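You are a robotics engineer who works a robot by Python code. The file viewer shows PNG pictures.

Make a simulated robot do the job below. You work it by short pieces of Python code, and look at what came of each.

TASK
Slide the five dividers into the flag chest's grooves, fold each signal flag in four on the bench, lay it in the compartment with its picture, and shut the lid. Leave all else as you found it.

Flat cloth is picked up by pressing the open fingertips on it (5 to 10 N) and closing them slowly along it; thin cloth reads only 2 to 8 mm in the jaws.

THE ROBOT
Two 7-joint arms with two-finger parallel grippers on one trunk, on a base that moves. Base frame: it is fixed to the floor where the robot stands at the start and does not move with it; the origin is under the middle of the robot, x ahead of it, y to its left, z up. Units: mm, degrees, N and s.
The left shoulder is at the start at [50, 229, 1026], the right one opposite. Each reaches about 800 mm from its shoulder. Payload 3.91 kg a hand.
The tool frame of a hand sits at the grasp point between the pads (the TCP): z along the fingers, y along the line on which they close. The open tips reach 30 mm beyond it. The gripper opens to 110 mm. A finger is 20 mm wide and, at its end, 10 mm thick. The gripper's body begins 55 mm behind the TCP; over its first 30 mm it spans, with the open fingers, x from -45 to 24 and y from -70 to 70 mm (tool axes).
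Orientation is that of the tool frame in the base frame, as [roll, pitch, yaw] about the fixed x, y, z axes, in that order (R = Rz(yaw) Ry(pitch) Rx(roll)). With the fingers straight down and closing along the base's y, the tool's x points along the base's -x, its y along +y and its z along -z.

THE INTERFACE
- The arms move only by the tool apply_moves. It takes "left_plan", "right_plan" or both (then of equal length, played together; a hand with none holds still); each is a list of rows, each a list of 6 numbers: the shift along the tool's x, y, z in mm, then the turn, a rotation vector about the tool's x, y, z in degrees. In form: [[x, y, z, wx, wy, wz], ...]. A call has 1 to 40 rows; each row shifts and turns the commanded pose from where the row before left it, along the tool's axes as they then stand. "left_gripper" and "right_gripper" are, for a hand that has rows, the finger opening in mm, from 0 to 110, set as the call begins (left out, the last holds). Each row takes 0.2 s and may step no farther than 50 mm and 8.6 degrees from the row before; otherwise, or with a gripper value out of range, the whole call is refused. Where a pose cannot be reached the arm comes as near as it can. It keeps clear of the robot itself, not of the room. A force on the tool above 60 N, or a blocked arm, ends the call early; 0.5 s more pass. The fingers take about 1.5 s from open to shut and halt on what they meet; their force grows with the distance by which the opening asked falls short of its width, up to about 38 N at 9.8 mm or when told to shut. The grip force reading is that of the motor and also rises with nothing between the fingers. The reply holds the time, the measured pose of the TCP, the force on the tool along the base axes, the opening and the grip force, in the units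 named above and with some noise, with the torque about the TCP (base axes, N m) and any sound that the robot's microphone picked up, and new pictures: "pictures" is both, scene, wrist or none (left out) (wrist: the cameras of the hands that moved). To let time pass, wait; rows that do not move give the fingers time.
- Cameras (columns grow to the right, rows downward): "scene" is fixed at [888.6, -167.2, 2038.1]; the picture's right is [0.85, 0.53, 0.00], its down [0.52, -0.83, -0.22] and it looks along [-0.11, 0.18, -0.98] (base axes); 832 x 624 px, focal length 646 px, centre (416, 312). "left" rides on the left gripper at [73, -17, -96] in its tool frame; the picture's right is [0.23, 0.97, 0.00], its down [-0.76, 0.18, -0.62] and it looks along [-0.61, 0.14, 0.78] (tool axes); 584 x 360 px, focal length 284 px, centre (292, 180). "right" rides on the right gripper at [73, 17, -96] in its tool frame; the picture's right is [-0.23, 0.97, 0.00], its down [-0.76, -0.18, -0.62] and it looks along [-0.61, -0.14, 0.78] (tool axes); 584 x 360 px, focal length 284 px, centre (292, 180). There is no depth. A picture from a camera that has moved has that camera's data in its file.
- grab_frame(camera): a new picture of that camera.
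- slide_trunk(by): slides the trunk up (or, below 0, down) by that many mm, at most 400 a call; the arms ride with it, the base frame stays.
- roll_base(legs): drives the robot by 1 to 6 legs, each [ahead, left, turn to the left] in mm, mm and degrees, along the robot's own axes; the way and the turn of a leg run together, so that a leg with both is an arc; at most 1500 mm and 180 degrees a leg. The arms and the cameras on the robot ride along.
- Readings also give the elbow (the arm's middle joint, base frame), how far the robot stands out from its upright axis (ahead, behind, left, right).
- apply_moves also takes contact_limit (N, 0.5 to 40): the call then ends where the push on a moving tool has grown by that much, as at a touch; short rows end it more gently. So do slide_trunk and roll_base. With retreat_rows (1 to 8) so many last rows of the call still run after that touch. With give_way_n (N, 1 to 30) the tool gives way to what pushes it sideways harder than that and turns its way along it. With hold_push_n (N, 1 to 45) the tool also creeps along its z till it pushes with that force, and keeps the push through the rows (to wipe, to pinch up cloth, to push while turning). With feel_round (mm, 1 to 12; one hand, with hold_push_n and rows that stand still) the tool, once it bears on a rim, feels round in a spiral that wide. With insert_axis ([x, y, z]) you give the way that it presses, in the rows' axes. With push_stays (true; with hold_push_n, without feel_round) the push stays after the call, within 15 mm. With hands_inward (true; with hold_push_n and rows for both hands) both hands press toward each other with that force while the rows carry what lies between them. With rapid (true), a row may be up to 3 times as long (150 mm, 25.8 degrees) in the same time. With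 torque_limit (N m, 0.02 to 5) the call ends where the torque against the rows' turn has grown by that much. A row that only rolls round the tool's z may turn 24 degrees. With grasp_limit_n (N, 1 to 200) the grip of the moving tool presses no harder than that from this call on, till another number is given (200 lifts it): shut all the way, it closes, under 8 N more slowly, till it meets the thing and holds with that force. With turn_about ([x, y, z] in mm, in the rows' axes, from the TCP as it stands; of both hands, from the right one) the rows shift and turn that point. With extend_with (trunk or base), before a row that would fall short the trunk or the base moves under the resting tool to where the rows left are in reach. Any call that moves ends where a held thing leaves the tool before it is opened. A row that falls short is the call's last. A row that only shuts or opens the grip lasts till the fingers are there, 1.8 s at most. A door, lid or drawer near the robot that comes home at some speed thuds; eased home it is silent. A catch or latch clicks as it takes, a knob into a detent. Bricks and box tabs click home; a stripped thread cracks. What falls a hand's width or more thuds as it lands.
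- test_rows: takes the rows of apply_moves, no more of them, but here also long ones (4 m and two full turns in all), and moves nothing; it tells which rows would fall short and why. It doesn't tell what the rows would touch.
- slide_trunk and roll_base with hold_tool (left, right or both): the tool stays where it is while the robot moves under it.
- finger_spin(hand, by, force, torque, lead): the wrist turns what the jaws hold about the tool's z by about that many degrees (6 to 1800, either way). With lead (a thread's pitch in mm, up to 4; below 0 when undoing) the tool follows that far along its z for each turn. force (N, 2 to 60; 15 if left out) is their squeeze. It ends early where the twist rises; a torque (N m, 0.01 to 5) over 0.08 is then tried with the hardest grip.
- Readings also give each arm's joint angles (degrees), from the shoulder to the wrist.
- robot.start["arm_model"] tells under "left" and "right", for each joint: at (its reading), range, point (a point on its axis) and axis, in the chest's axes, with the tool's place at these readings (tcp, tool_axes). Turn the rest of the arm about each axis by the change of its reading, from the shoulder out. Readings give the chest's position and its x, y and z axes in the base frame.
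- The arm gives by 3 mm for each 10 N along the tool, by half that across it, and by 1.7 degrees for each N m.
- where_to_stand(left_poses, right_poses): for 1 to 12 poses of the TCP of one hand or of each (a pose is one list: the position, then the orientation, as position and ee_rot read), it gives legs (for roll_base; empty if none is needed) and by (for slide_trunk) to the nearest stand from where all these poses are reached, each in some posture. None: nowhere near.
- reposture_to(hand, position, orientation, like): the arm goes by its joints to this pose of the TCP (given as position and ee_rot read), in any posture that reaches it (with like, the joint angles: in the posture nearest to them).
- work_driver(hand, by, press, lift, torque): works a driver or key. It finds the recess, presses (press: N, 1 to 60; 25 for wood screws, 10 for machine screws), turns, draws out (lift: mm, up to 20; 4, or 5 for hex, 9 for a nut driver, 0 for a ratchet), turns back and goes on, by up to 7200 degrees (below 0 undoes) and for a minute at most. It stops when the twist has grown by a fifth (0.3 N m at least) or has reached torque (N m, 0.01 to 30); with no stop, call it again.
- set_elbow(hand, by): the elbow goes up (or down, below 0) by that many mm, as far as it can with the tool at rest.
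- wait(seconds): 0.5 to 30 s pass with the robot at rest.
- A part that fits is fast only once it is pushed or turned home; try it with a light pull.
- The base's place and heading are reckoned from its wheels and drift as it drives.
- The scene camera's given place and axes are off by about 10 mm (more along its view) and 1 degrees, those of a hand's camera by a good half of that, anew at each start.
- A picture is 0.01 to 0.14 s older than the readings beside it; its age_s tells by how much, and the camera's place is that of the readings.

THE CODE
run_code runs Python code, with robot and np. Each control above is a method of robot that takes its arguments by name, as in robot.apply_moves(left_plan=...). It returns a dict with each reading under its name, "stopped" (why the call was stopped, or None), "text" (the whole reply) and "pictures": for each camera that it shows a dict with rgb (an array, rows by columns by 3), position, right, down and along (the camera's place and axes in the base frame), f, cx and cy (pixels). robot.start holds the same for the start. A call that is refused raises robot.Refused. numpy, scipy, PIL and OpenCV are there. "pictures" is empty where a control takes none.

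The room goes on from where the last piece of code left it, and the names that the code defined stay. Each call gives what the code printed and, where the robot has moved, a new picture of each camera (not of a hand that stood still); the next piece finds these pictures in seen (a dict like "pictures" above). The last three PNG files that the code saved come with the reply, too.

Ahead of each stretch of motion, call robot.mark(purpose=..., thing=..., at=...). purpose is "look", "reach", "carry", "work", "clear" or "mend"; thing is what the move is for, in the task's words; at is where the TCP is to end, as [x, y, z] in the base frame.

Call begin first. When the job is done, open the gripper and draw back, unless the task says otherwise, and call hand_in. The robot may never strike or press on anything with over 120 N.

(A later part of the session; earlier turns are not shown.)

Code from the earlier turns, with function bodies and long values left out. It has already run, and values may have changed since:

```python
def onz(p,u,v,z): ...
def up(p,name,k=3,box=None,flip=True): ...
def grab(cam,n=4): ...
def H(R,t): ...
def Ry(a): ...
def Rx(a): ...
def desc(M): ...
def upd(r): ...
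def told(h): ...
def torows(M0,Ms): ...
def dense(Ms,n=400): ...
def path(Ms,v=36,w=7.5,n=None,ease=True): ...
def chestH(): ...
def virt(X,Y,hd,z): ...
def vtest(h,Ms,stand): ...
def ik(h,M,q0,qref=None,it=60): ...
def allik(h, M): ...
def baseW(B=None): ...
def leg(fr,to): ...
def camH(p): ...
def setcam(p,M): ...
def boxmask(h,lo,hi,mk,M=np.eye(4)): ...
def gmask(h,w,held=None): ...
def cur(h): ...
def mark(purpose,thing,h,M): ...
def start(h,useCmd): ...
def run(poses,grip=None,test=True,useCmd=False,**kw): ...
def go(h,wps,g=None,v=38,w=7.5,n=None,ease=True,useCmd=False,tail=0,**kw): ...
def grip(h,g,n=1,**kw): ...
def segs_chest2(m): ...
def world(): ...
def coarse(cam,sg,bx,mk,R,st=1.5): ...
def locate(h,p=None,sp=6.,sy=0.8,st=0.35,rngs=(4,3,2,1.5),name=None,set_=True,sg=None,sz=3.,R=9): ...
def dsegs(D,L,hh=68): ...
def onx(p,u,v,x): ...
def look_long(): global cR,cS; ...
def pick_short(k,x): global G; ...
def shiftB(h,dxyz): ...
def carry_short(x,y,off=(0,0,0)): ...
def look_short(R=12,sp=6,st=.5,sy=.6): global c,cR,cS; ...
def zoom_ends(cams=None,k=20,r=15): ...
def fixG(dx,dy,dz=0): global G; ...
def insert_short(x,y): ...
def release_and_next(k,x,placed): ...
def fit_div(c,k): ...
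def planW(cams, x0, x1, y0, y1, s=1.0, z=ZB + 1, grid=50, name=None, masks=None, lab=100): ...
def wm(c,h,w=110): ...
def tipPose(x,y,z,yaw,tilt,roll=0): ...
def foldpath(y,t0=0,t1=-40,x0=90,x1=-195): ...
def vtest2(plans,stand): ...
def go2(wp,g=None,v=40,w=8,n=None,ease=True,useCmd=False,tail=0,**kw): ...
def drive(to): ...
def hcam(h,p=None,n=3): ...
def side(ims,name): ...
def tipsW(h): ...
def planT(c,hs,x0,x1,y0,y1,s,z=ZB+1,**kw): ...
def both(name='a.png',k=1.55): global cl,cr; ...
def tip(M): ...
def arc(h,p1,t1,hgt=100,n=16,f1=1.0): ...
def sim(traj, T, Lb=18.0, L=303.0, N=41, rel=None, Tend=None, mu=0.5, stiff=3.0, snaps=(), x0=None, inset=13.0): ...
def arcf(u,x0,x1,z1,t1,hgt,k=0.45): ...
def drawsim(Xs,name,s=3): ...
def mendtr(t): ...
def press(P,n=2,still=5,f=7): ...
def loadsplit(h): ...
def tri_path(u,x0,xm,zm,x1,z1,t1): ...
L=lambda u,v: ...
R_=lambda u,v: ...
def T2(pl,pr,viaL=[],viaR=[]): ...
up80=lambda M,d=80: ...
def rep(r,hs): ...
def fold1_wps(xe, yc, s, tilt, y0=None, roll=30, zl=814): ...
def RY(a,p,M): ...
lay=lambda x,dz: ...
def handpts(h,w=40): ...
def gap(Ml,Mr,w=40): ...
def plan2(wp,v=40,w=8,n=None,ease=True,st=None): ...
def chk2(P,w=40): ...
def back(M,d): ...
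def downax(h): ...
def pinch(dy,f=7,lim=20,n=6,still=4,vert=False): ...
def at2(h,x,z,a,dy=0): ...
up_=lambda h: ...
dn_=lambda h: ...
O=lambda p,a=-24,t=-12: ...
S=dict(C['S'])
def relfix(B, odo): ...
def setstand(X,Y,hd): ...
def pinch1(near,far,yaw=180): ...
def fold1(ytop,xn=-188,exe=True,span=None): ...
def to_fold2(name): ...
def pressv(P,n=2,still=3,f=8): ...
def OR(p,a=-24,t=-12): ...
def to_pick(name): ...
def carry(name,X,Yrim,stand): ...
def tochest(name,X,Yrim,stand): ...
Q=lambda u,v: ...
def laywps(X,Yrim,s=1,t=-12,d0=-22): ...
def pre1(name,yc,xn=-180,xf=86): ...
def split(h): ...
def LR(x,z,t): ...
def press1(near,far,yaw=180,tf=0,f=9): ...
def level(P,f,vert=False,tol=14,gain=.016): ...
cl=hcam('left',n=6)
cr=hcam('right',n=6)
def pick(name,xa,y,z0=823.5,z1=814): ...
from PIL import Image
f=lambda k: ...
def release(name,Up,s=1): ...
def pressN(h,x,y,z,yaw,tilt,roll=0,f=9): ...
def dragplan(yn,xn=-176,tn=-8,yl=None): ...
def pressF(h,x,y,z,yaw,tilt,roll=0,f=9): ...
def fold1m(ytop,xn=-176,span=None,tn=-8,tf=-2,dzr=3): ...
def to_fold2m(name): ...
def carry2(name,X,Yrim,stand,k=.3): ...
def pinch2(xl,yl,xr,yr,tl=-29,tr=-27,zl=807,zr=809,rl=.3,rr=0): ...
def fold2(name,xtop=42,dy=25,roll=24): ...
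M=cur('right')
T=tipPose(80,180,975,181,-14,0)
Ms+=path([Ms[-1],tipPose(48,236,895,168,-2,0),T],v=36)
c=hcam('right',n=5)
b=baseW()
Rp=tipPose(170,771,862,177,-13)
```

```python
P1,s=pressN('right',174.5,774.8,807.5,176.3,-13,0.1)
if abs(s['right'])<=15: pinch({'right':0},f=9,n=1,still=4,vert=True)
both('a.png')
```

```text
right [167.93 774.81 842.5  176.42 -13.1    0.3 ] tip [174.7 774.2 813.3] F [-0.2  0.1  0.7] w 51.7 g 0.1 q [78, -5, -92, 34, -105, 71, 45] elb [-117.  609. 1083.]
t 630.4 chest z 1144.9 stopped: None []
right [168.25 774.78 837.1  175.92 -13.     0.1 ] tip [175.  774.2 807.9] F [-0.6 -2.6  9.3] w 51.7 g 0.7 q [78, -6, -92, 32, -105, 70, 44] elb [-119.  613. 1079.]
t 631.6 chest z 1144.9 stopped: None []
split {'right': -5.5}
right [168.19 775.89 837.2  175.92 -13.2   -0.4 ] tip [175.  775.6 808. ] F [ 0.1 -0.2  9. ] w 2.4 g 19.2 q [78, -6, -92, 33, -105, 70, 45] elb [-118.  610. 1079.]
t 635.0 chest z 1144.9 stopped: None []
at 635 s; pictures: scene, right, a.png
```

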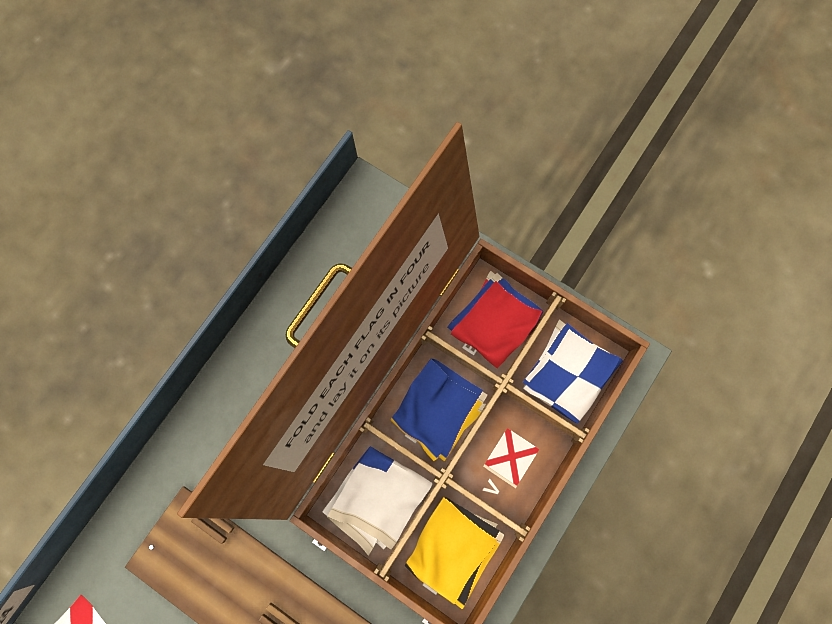

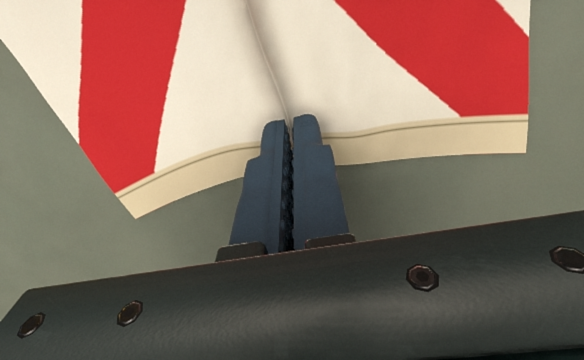

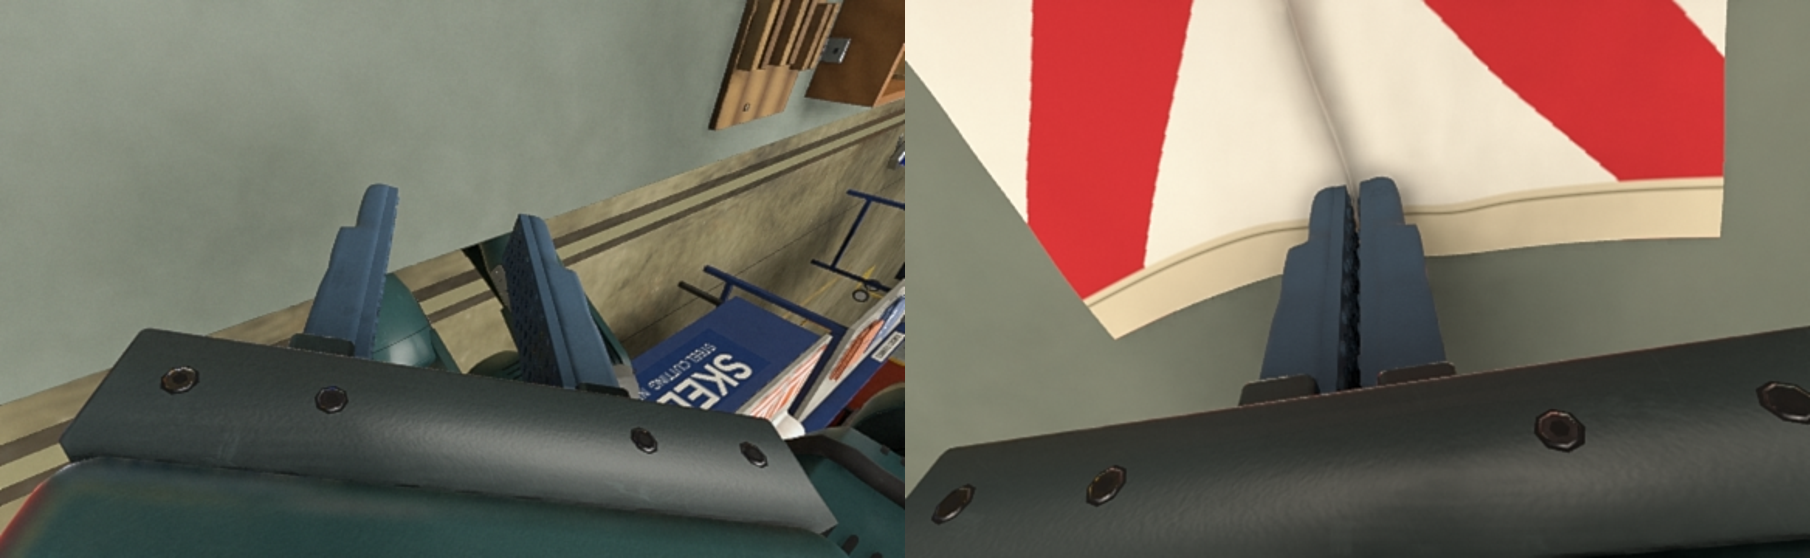

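```python
t=tip(cur('right'));print([ (onz(cr,u,v,804)-t).round(1) for u,v in ((136,218),(526,152))])
P=dragplan(783,xn=-176,yl=752)
g=min(gap(a,b,52) for a,b in zip(P['left'],P['right']));assert g>30
mark('carry','signal flag V','right',P['right'][-1])
run(P,{'left':52})
both('a.png')
side([planW([c],-260,160,765-180,765+180,2.4,z=801,grid=20,lab=40) for c in (cl,cr)],'b.png')
```

```text
[array([-23.6, 101.7,  -4. ]), array([ -37.8, -103.7,   -4. ])]
gaps [230, 193, 158, 133, 121, 105, 85, 60, 58, 55, 39, 44, 67, 91, 110, 121]
every row is in reach
right [-180.72  782.3   840.    179.92   -7.9     0.1 ] tip [-176.6  782.2  810.3] F [-0.3 -0.1  0.4] w 2.4 g 19.9 q [74, 16, -101, 123, -119, 88, 109] elb [-128.  494. 1058.]
left [ 86.67 751.81 909.6  179.92  -0.     0.  ] tip [ 86.7 751.8 879.6] F [ 0.4  0.3 -0.1] w 52.4 g 0.0 q [90, -2, -100, 52, -84, 82, 54] elb [-102.  982. 1140.]
t 638.9 chest z 1145.7 stopped: None []
at 639 s; pictures: scene, right, left, a.png, b.png
```

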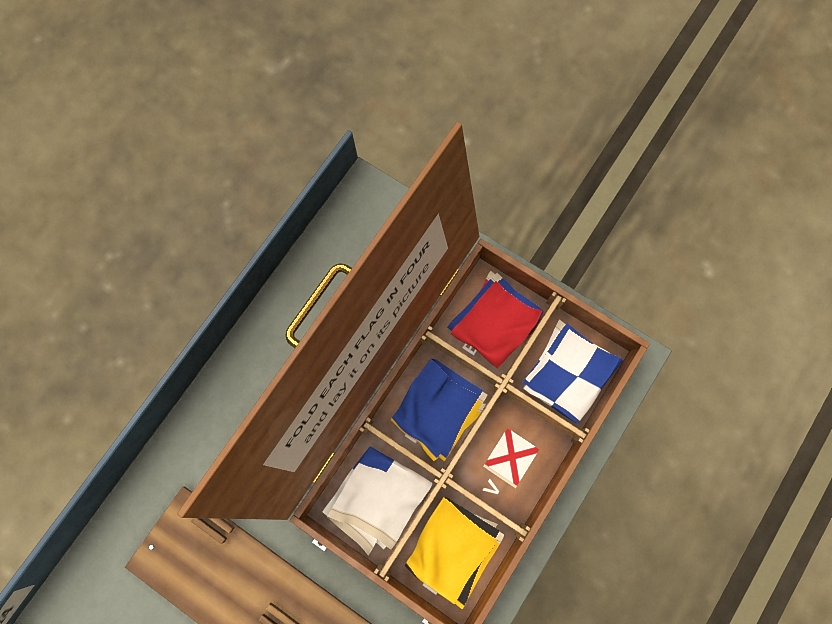

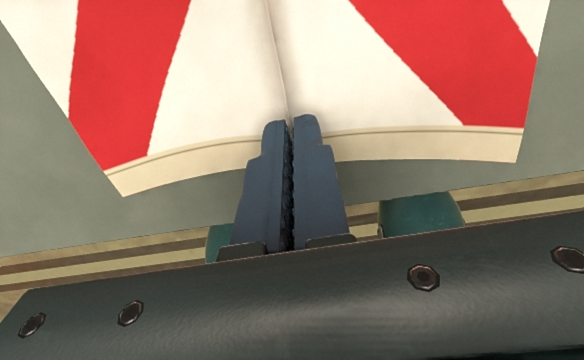

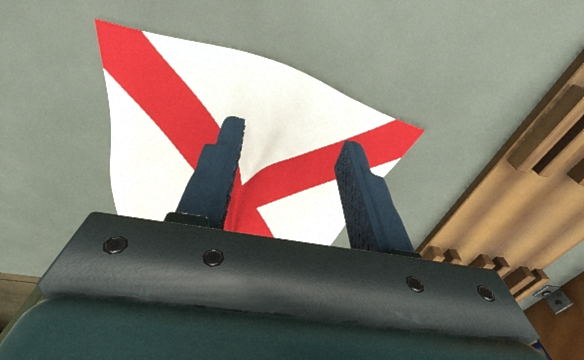

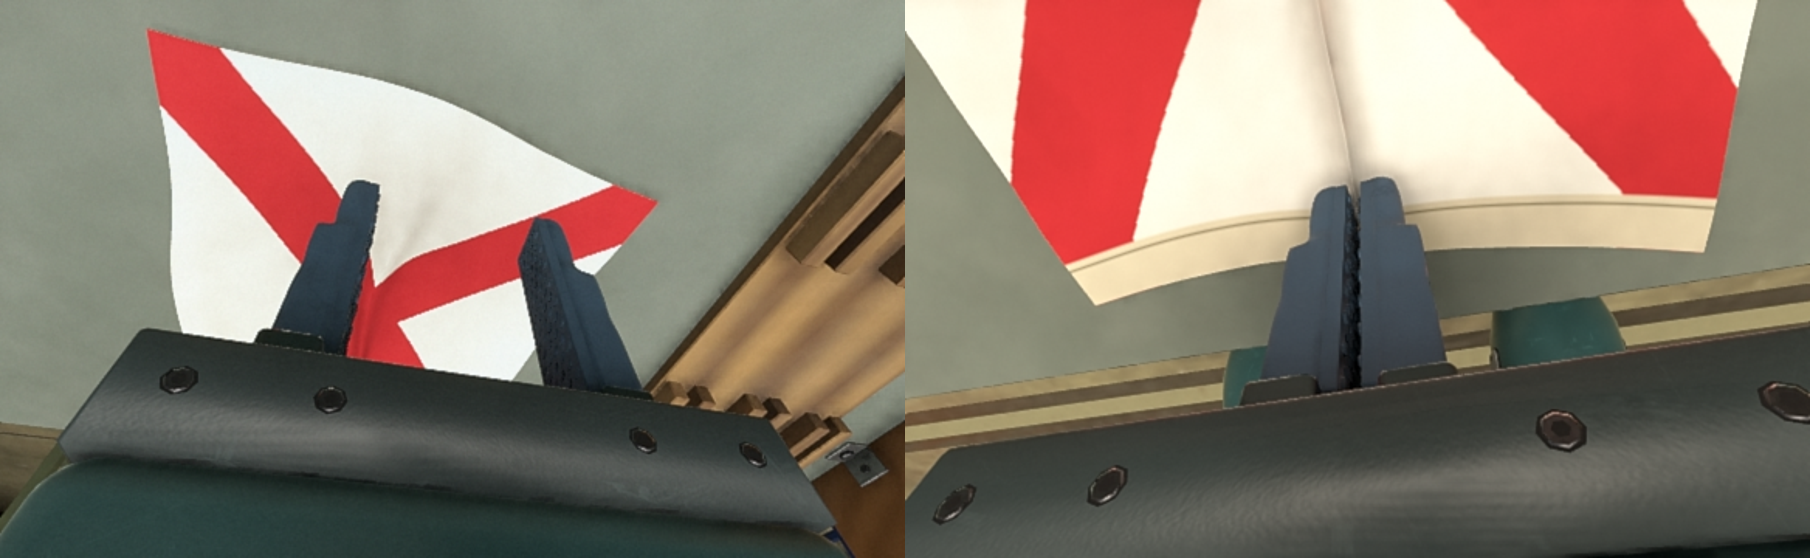

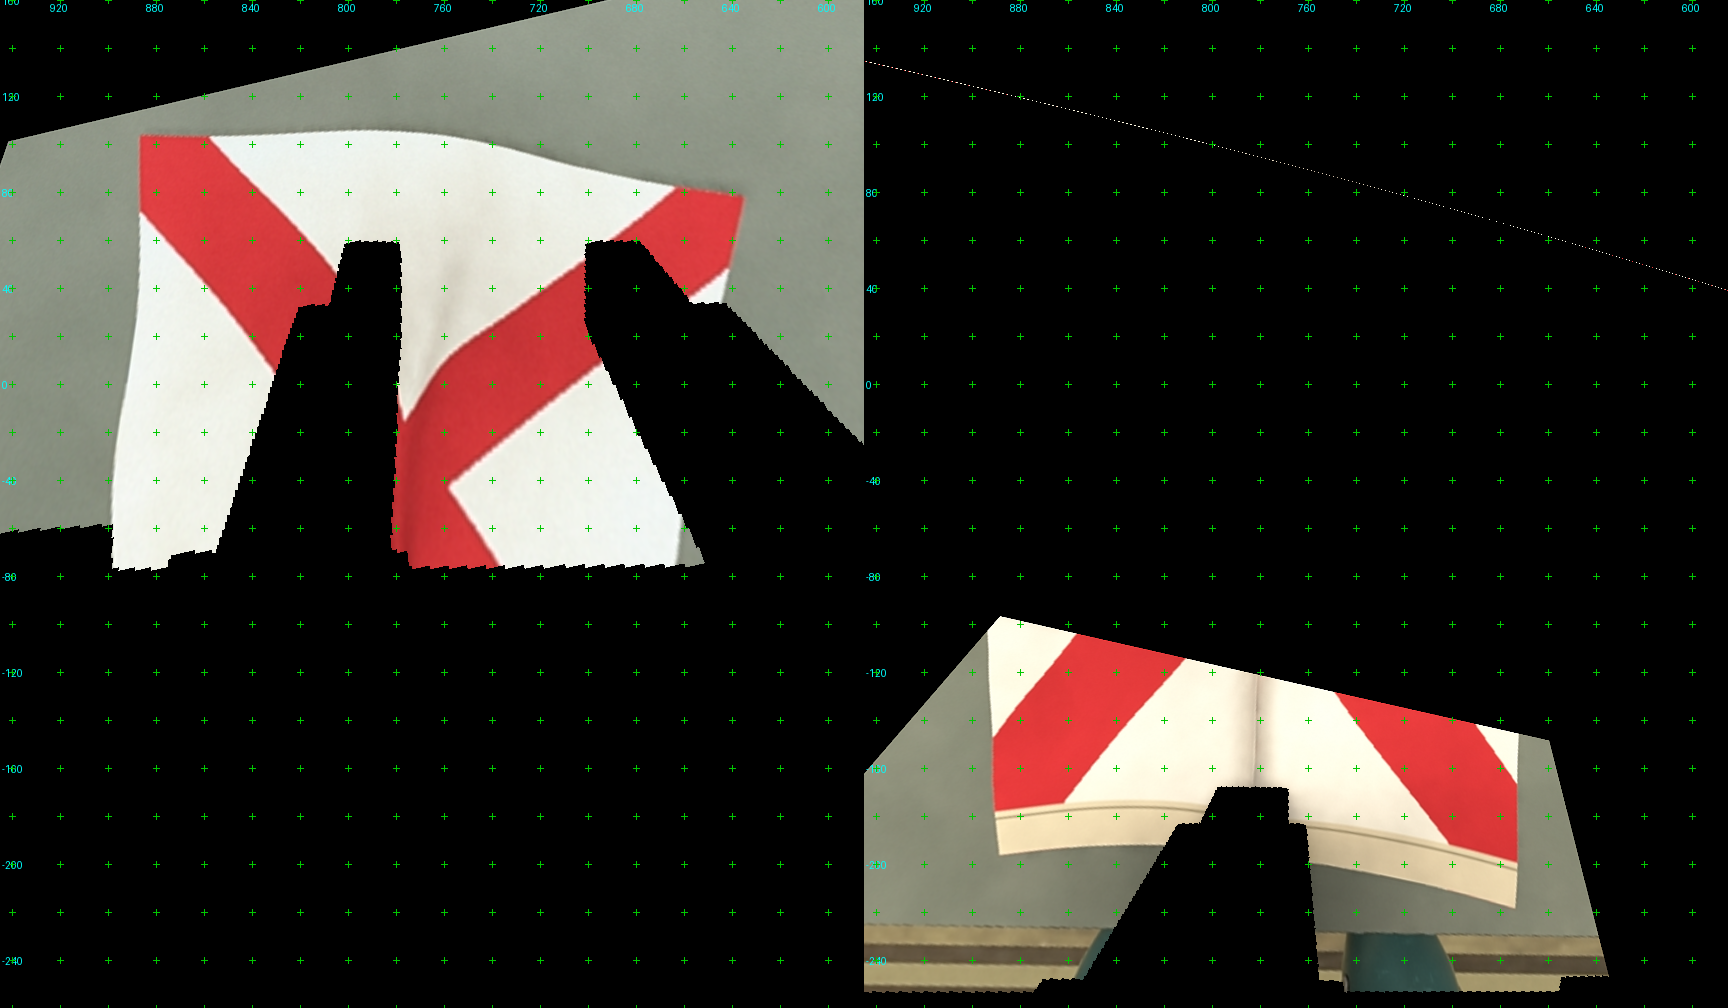

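```python
mark('reach','signal flag V','left',tipPose(92,760,803,174,-3))
P2,s=pressF('left',92,760,803,174,-3,-.2)
if abs(s['left'])<=15: pinch({'left':0},f=9,n=1,still=4,vert=True)
both('a.png')
print(baseW())
P=fold1m(725,xn=-174,dzr=4,tf=-3)
```

```text
left [ 90.19 760.77 838.6  174.22  -2.8   -0.3 ] tip [ 91.7 760.8 808.6] F [0.4 0.4 0.1] w 52.4 g 0.0 q [83, -2, -104, 52, -89, 74, 49] elb [-105.  985. 1105.]
t 640.1 chest z 1145.7 stopped: None []
left [ 90.24 758.83 832.9  174.02  -3.4   -0.2 ] tip [ 92.  758.8 803. ] F [-0.8 -0.7  7.8] w 52.4 g 0.1 q [83, -2, -104, 51, -90, 72, 49] elb [-105.  982. 1101.]
t 641.6 chest z 1145.8 stopped: None []
split {'left': 1.4}
left [ 90.54 759.31 832.9  174.12  -3.4    0.2 ] tip [ 92.3 759.  803. ] F [ 0.3 -0.   9.4] w 2.7 g 19.4 q [83, -2, -104, 51, -90, 72, 49] elb [-105.  984. 1101.]
t 645.0 chest z 1145.9 stopped: None []
[-464.66  797.74   -0.68]
span 269.345319455035 [270.0, 270.0, 270.0, 270.0, 269.0, 269.0, 269.0, 269.0, 269.0, 269.0, 269.0, 269.0, 269.0, 269.0, 269.0, 269.0, 269.0, 269.0]
gaps [119, 119, 119, 119, 119, 119, 119, 119, 119, 119, 119, 119, 119, 119, 119, 119, 118, 118]
every row is in reach
at 645 s; pictures: scene, left, a.png
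```

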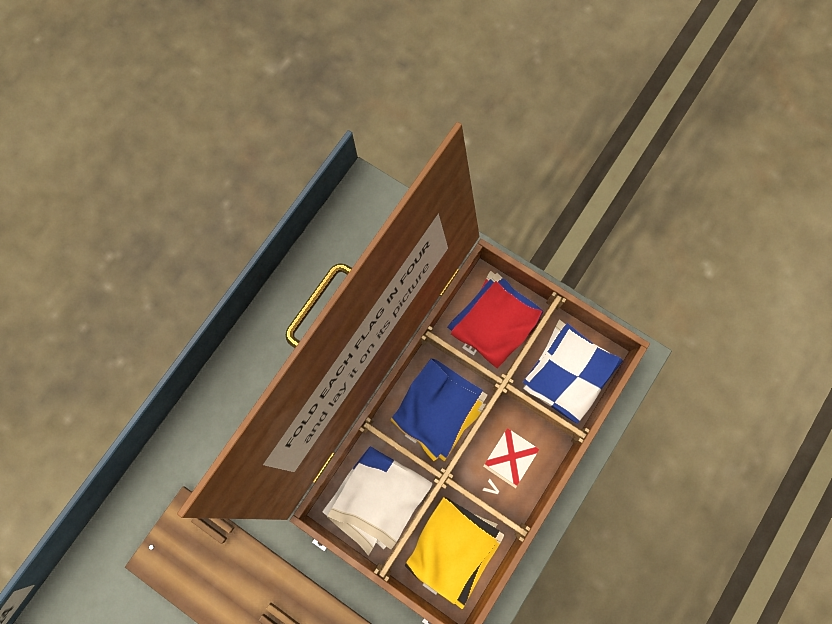

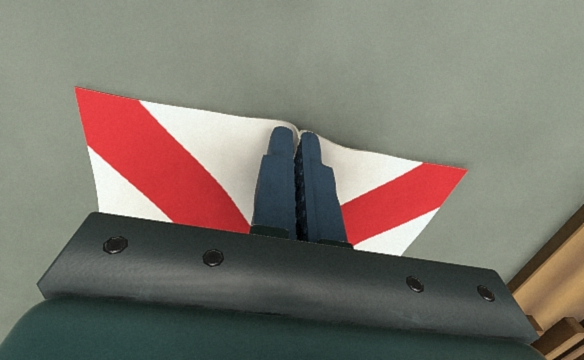

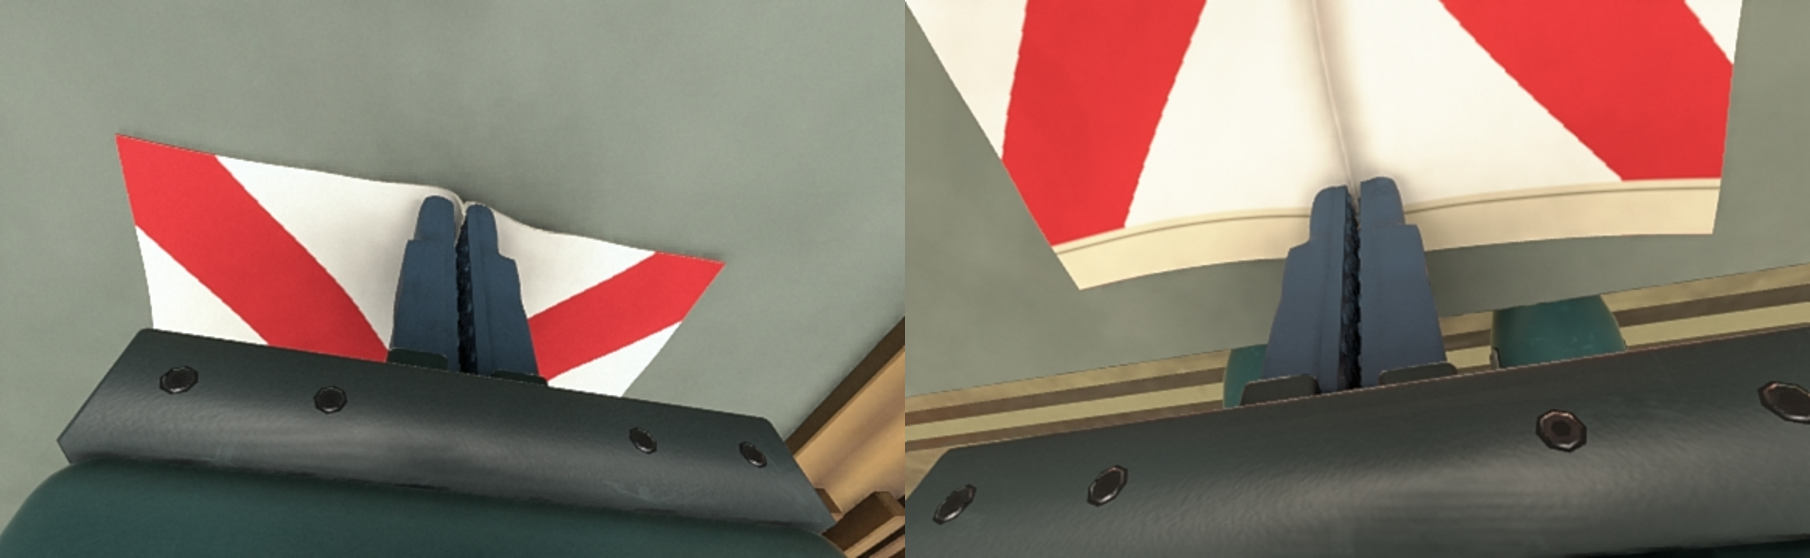

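```python
mark('work','signal flag V','right',P['right'][-1])
run(P)
both('a.png')
side([planW([c],-260,160,700,980,2.4,z=803,grid=20,lab=40) for c in (cl,cr)],'b.png')
```

```text
left [ 94.81 905.6  835.7  179.82  -2.8   23.4 ] tip [ 96.1 893.7 808.2] F [-0.1 -0.1 -0.1] w 2.7 g 18.6 q [76, 32, -92, 72, -80, 60, 34] elb [-144. 1161. 1079.]
right [-177.77  905.66  843.1  -179.78   -8.1    24.1 ] tip [-173.9  893.4  816. ] F [ 0.6 -0.7  0.3] w 2.4 g 19.9 q [81, -23, -108, 81, -97, 100, 108] elb [-142.  700. 1096.]
t 649.1 chest z 1144.8 stopped: None []
at 649 s; pictures: scene, right, left, a.png, b.png
```

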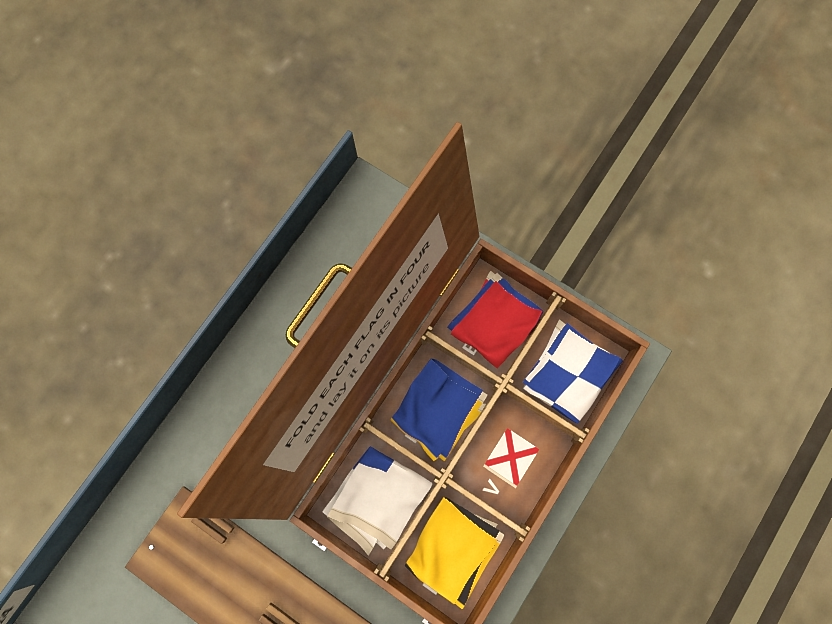

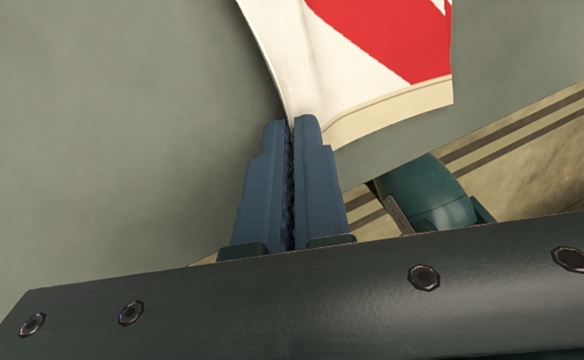

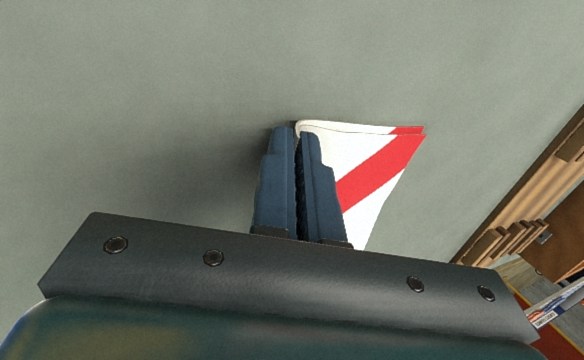

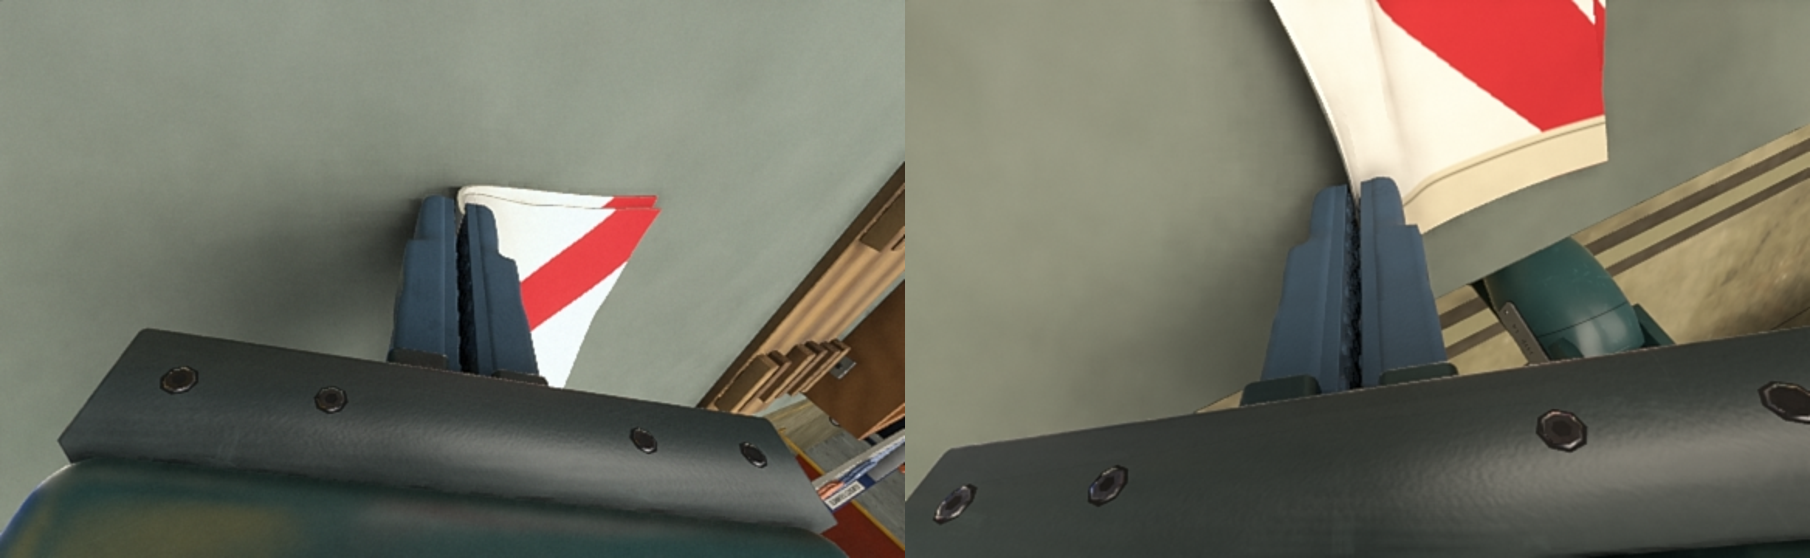

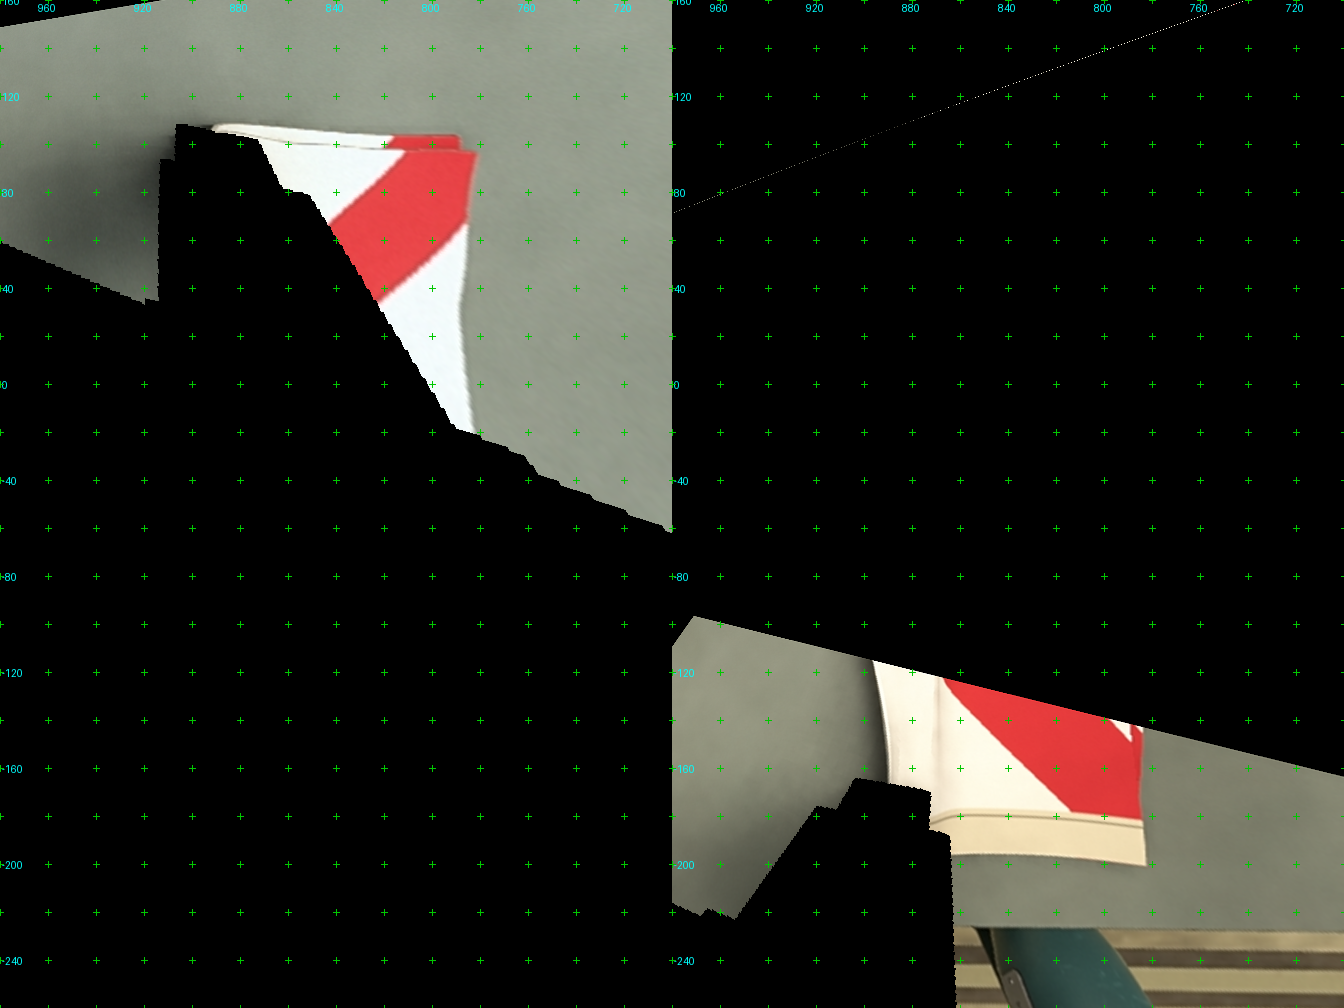

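```python
to_fold2m('signal flag V')
c=hcam('right',n=6);im=planW([c],-110,10,750,830,12,z=803,grid=10,lab=10)
a=np.array(im).astype(float);Image.fromarray(np.uint8(np.clip((a-150)*2.4,0,255))).save('a.png')
```

```text
left [-43.   922.17 886.3   89.92 -29.2    0.1 ] tip [-43.1 907.5 860.1] F [0.8 0.3 0. ] w 43.9 g 0.0 q [80, 54, -95, 111, -82, 56, -39] elb [-214. 1255. 1108.]
right [-42.29 754.47 890.6  -89.98 -27.     0.  ] tip [-42.3 768.1 863.9] F [0.3 0.1 0.2] w 43.5 g 0.1 q [82, 36, -95, 106, -89, 57, -23] elb [-160.  395. 1103.]
t 653.2 chest z 1143.8 stopped: None []
at 653 s; pictures: scene, right, left, b.png, a.png
```

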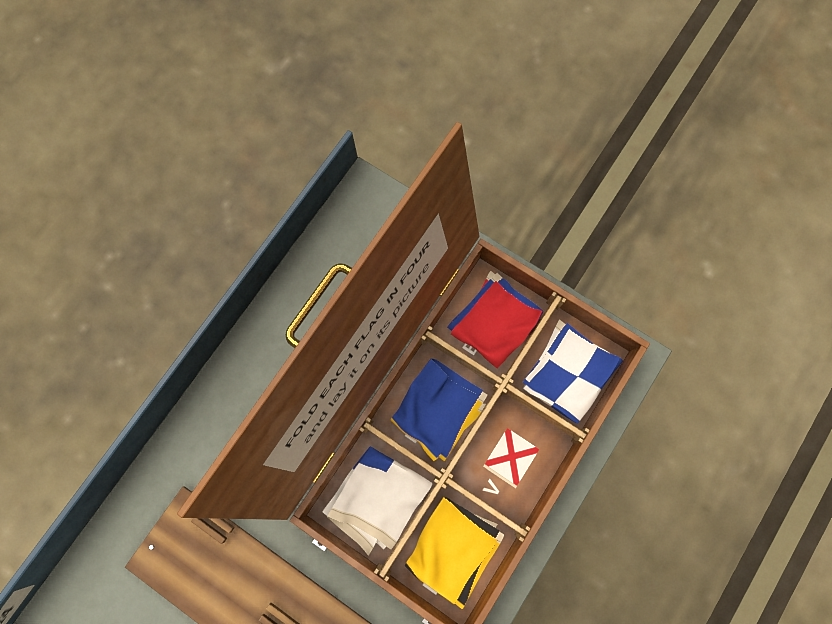

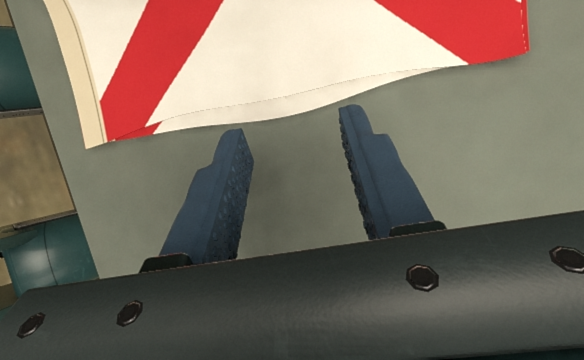

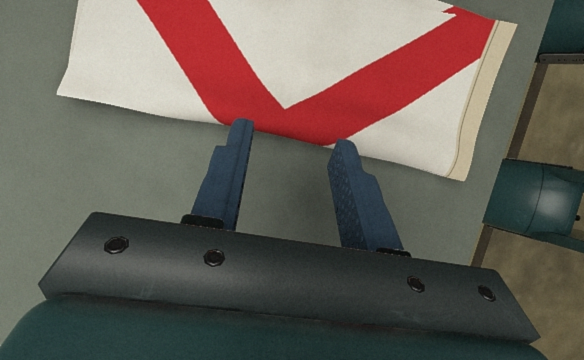

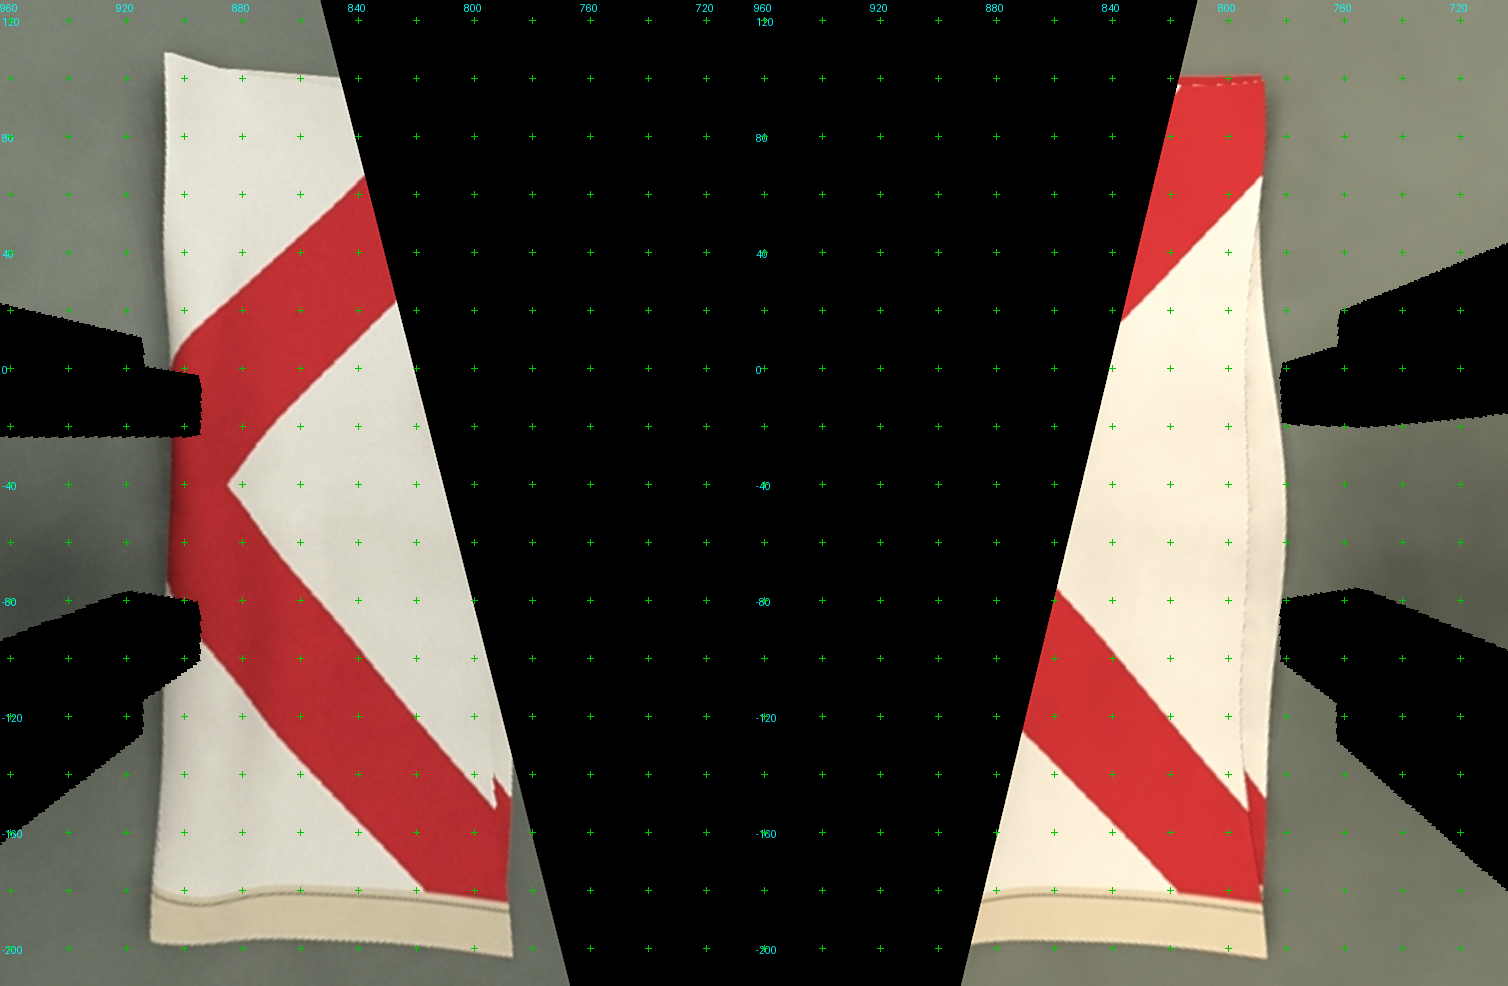

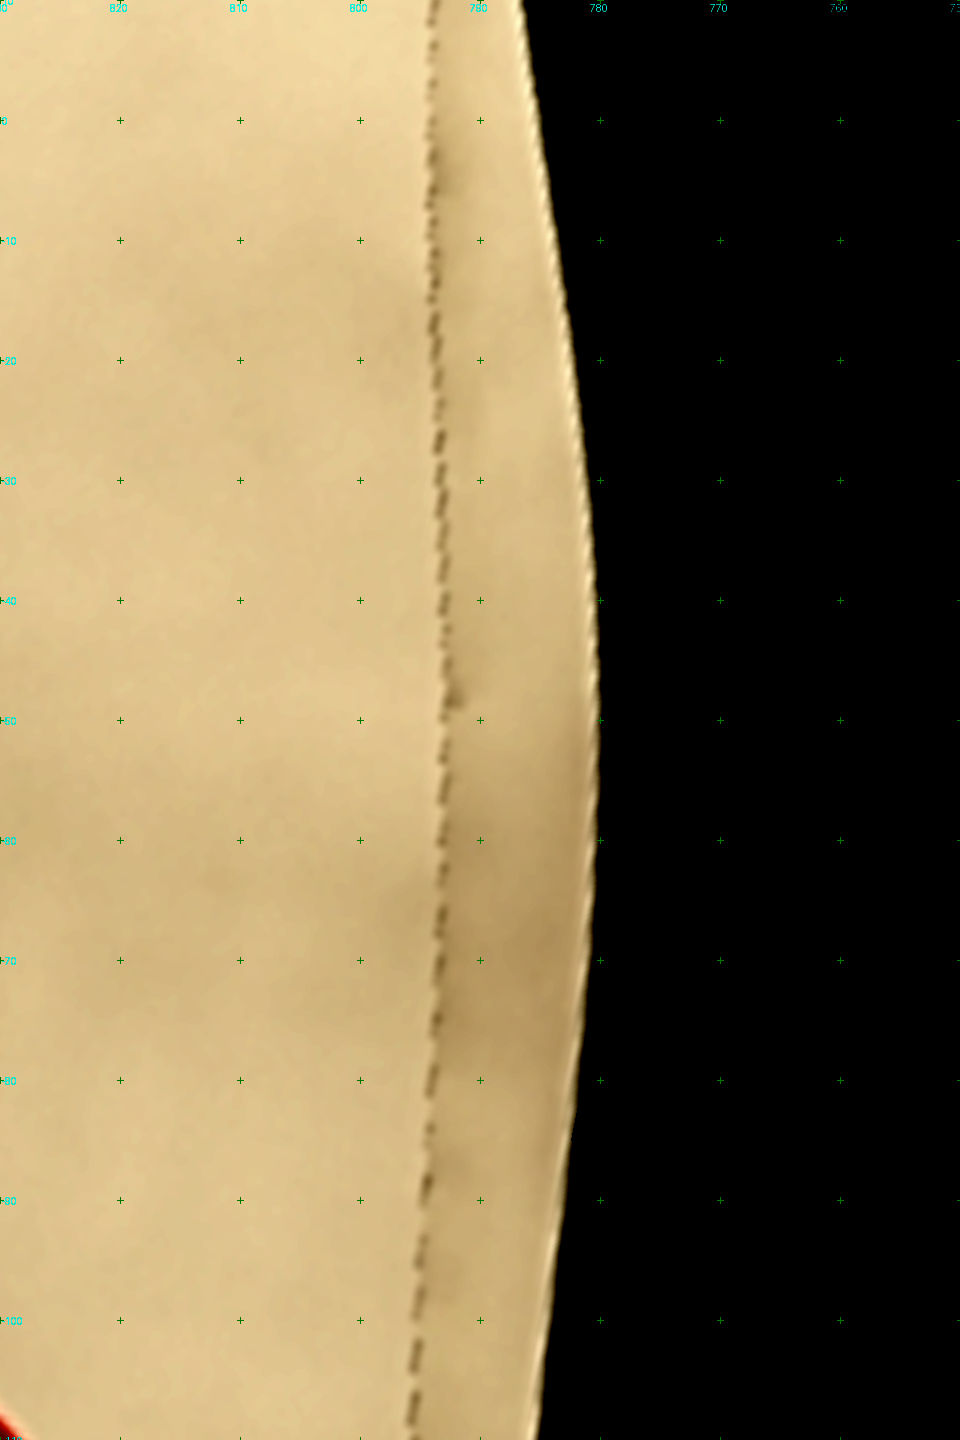

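```python
pinch2(-47,894.5,-51,796.5,rl=.6,rr=-.1)
```

```text
gap 23.870173505917887
left [-47.44 908.47 838.5   90.12 -29.2    0.1 ] tip [-47.5 893.8 812.3] F [0.6 0.1 0. ] w 43.9 g 0.1 q [75, 51, -97, 108, -87, 51, -38] elb [-206. 1243. 1086.]
right [-51.71 782.75 841.8  -90.28 -26.8   -0.4 ] tip [-51.8 796.3 815. ] F [0.  0.4 0.2] w 43.5 g 0.0 q [77, 30, -98, 103, -96, 53, -20] elb [-151.  421. 1077.]
t 654.4 chest z 1143.8 stopped: None []
left [-45.93 909.03 832.5   89.72 -29.4    0.5 ] tip [-46.3 894.3 806.4] F [-0.5  0.6 10.8] w 43.9 g 0.0 q [74, 50, -97, 107, -86, 51, -40] elb [-205. 1241. 1083.]
right [-51.05 783.01 835.3  -89.98 -27.4    0.1 ] tip [-51.  796.8 808.7] F [-0.4  1.   8. ] w 43.5 g 0.0 q [76, 31, -98, 102, -96, 52, -21] elb [-152.  421. 1072.]
t 655.6 chest z 1143.7 stopped: None []
split {'left': 1.5, 'right': -7.0}
left [-45.18 908.9  832.7   89.62 -29.1    0.7 ] tip [-45.6 894.3 806.5] F [1.6 0.9 9.3] w 3.7 g 21.4 q [74, 50, -97, 106, -86, 51, -40] elb [-204. 1240. 1083.]
right [-50.34 783.08 835.4  -89.98 -27.2    0.2 ] tip [-50.2 796.8 808.7] F [ 1.1 -0.2  9.3] w 4.4 g 19.9 q [76, 30, -98, 102, -96, 52, -20] elb [-151.  422. 1072.]
t 658.4 chest z 1143.8 stopped: None []
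at 658 s; pictures: scene, right, left, a.png, b.png
```

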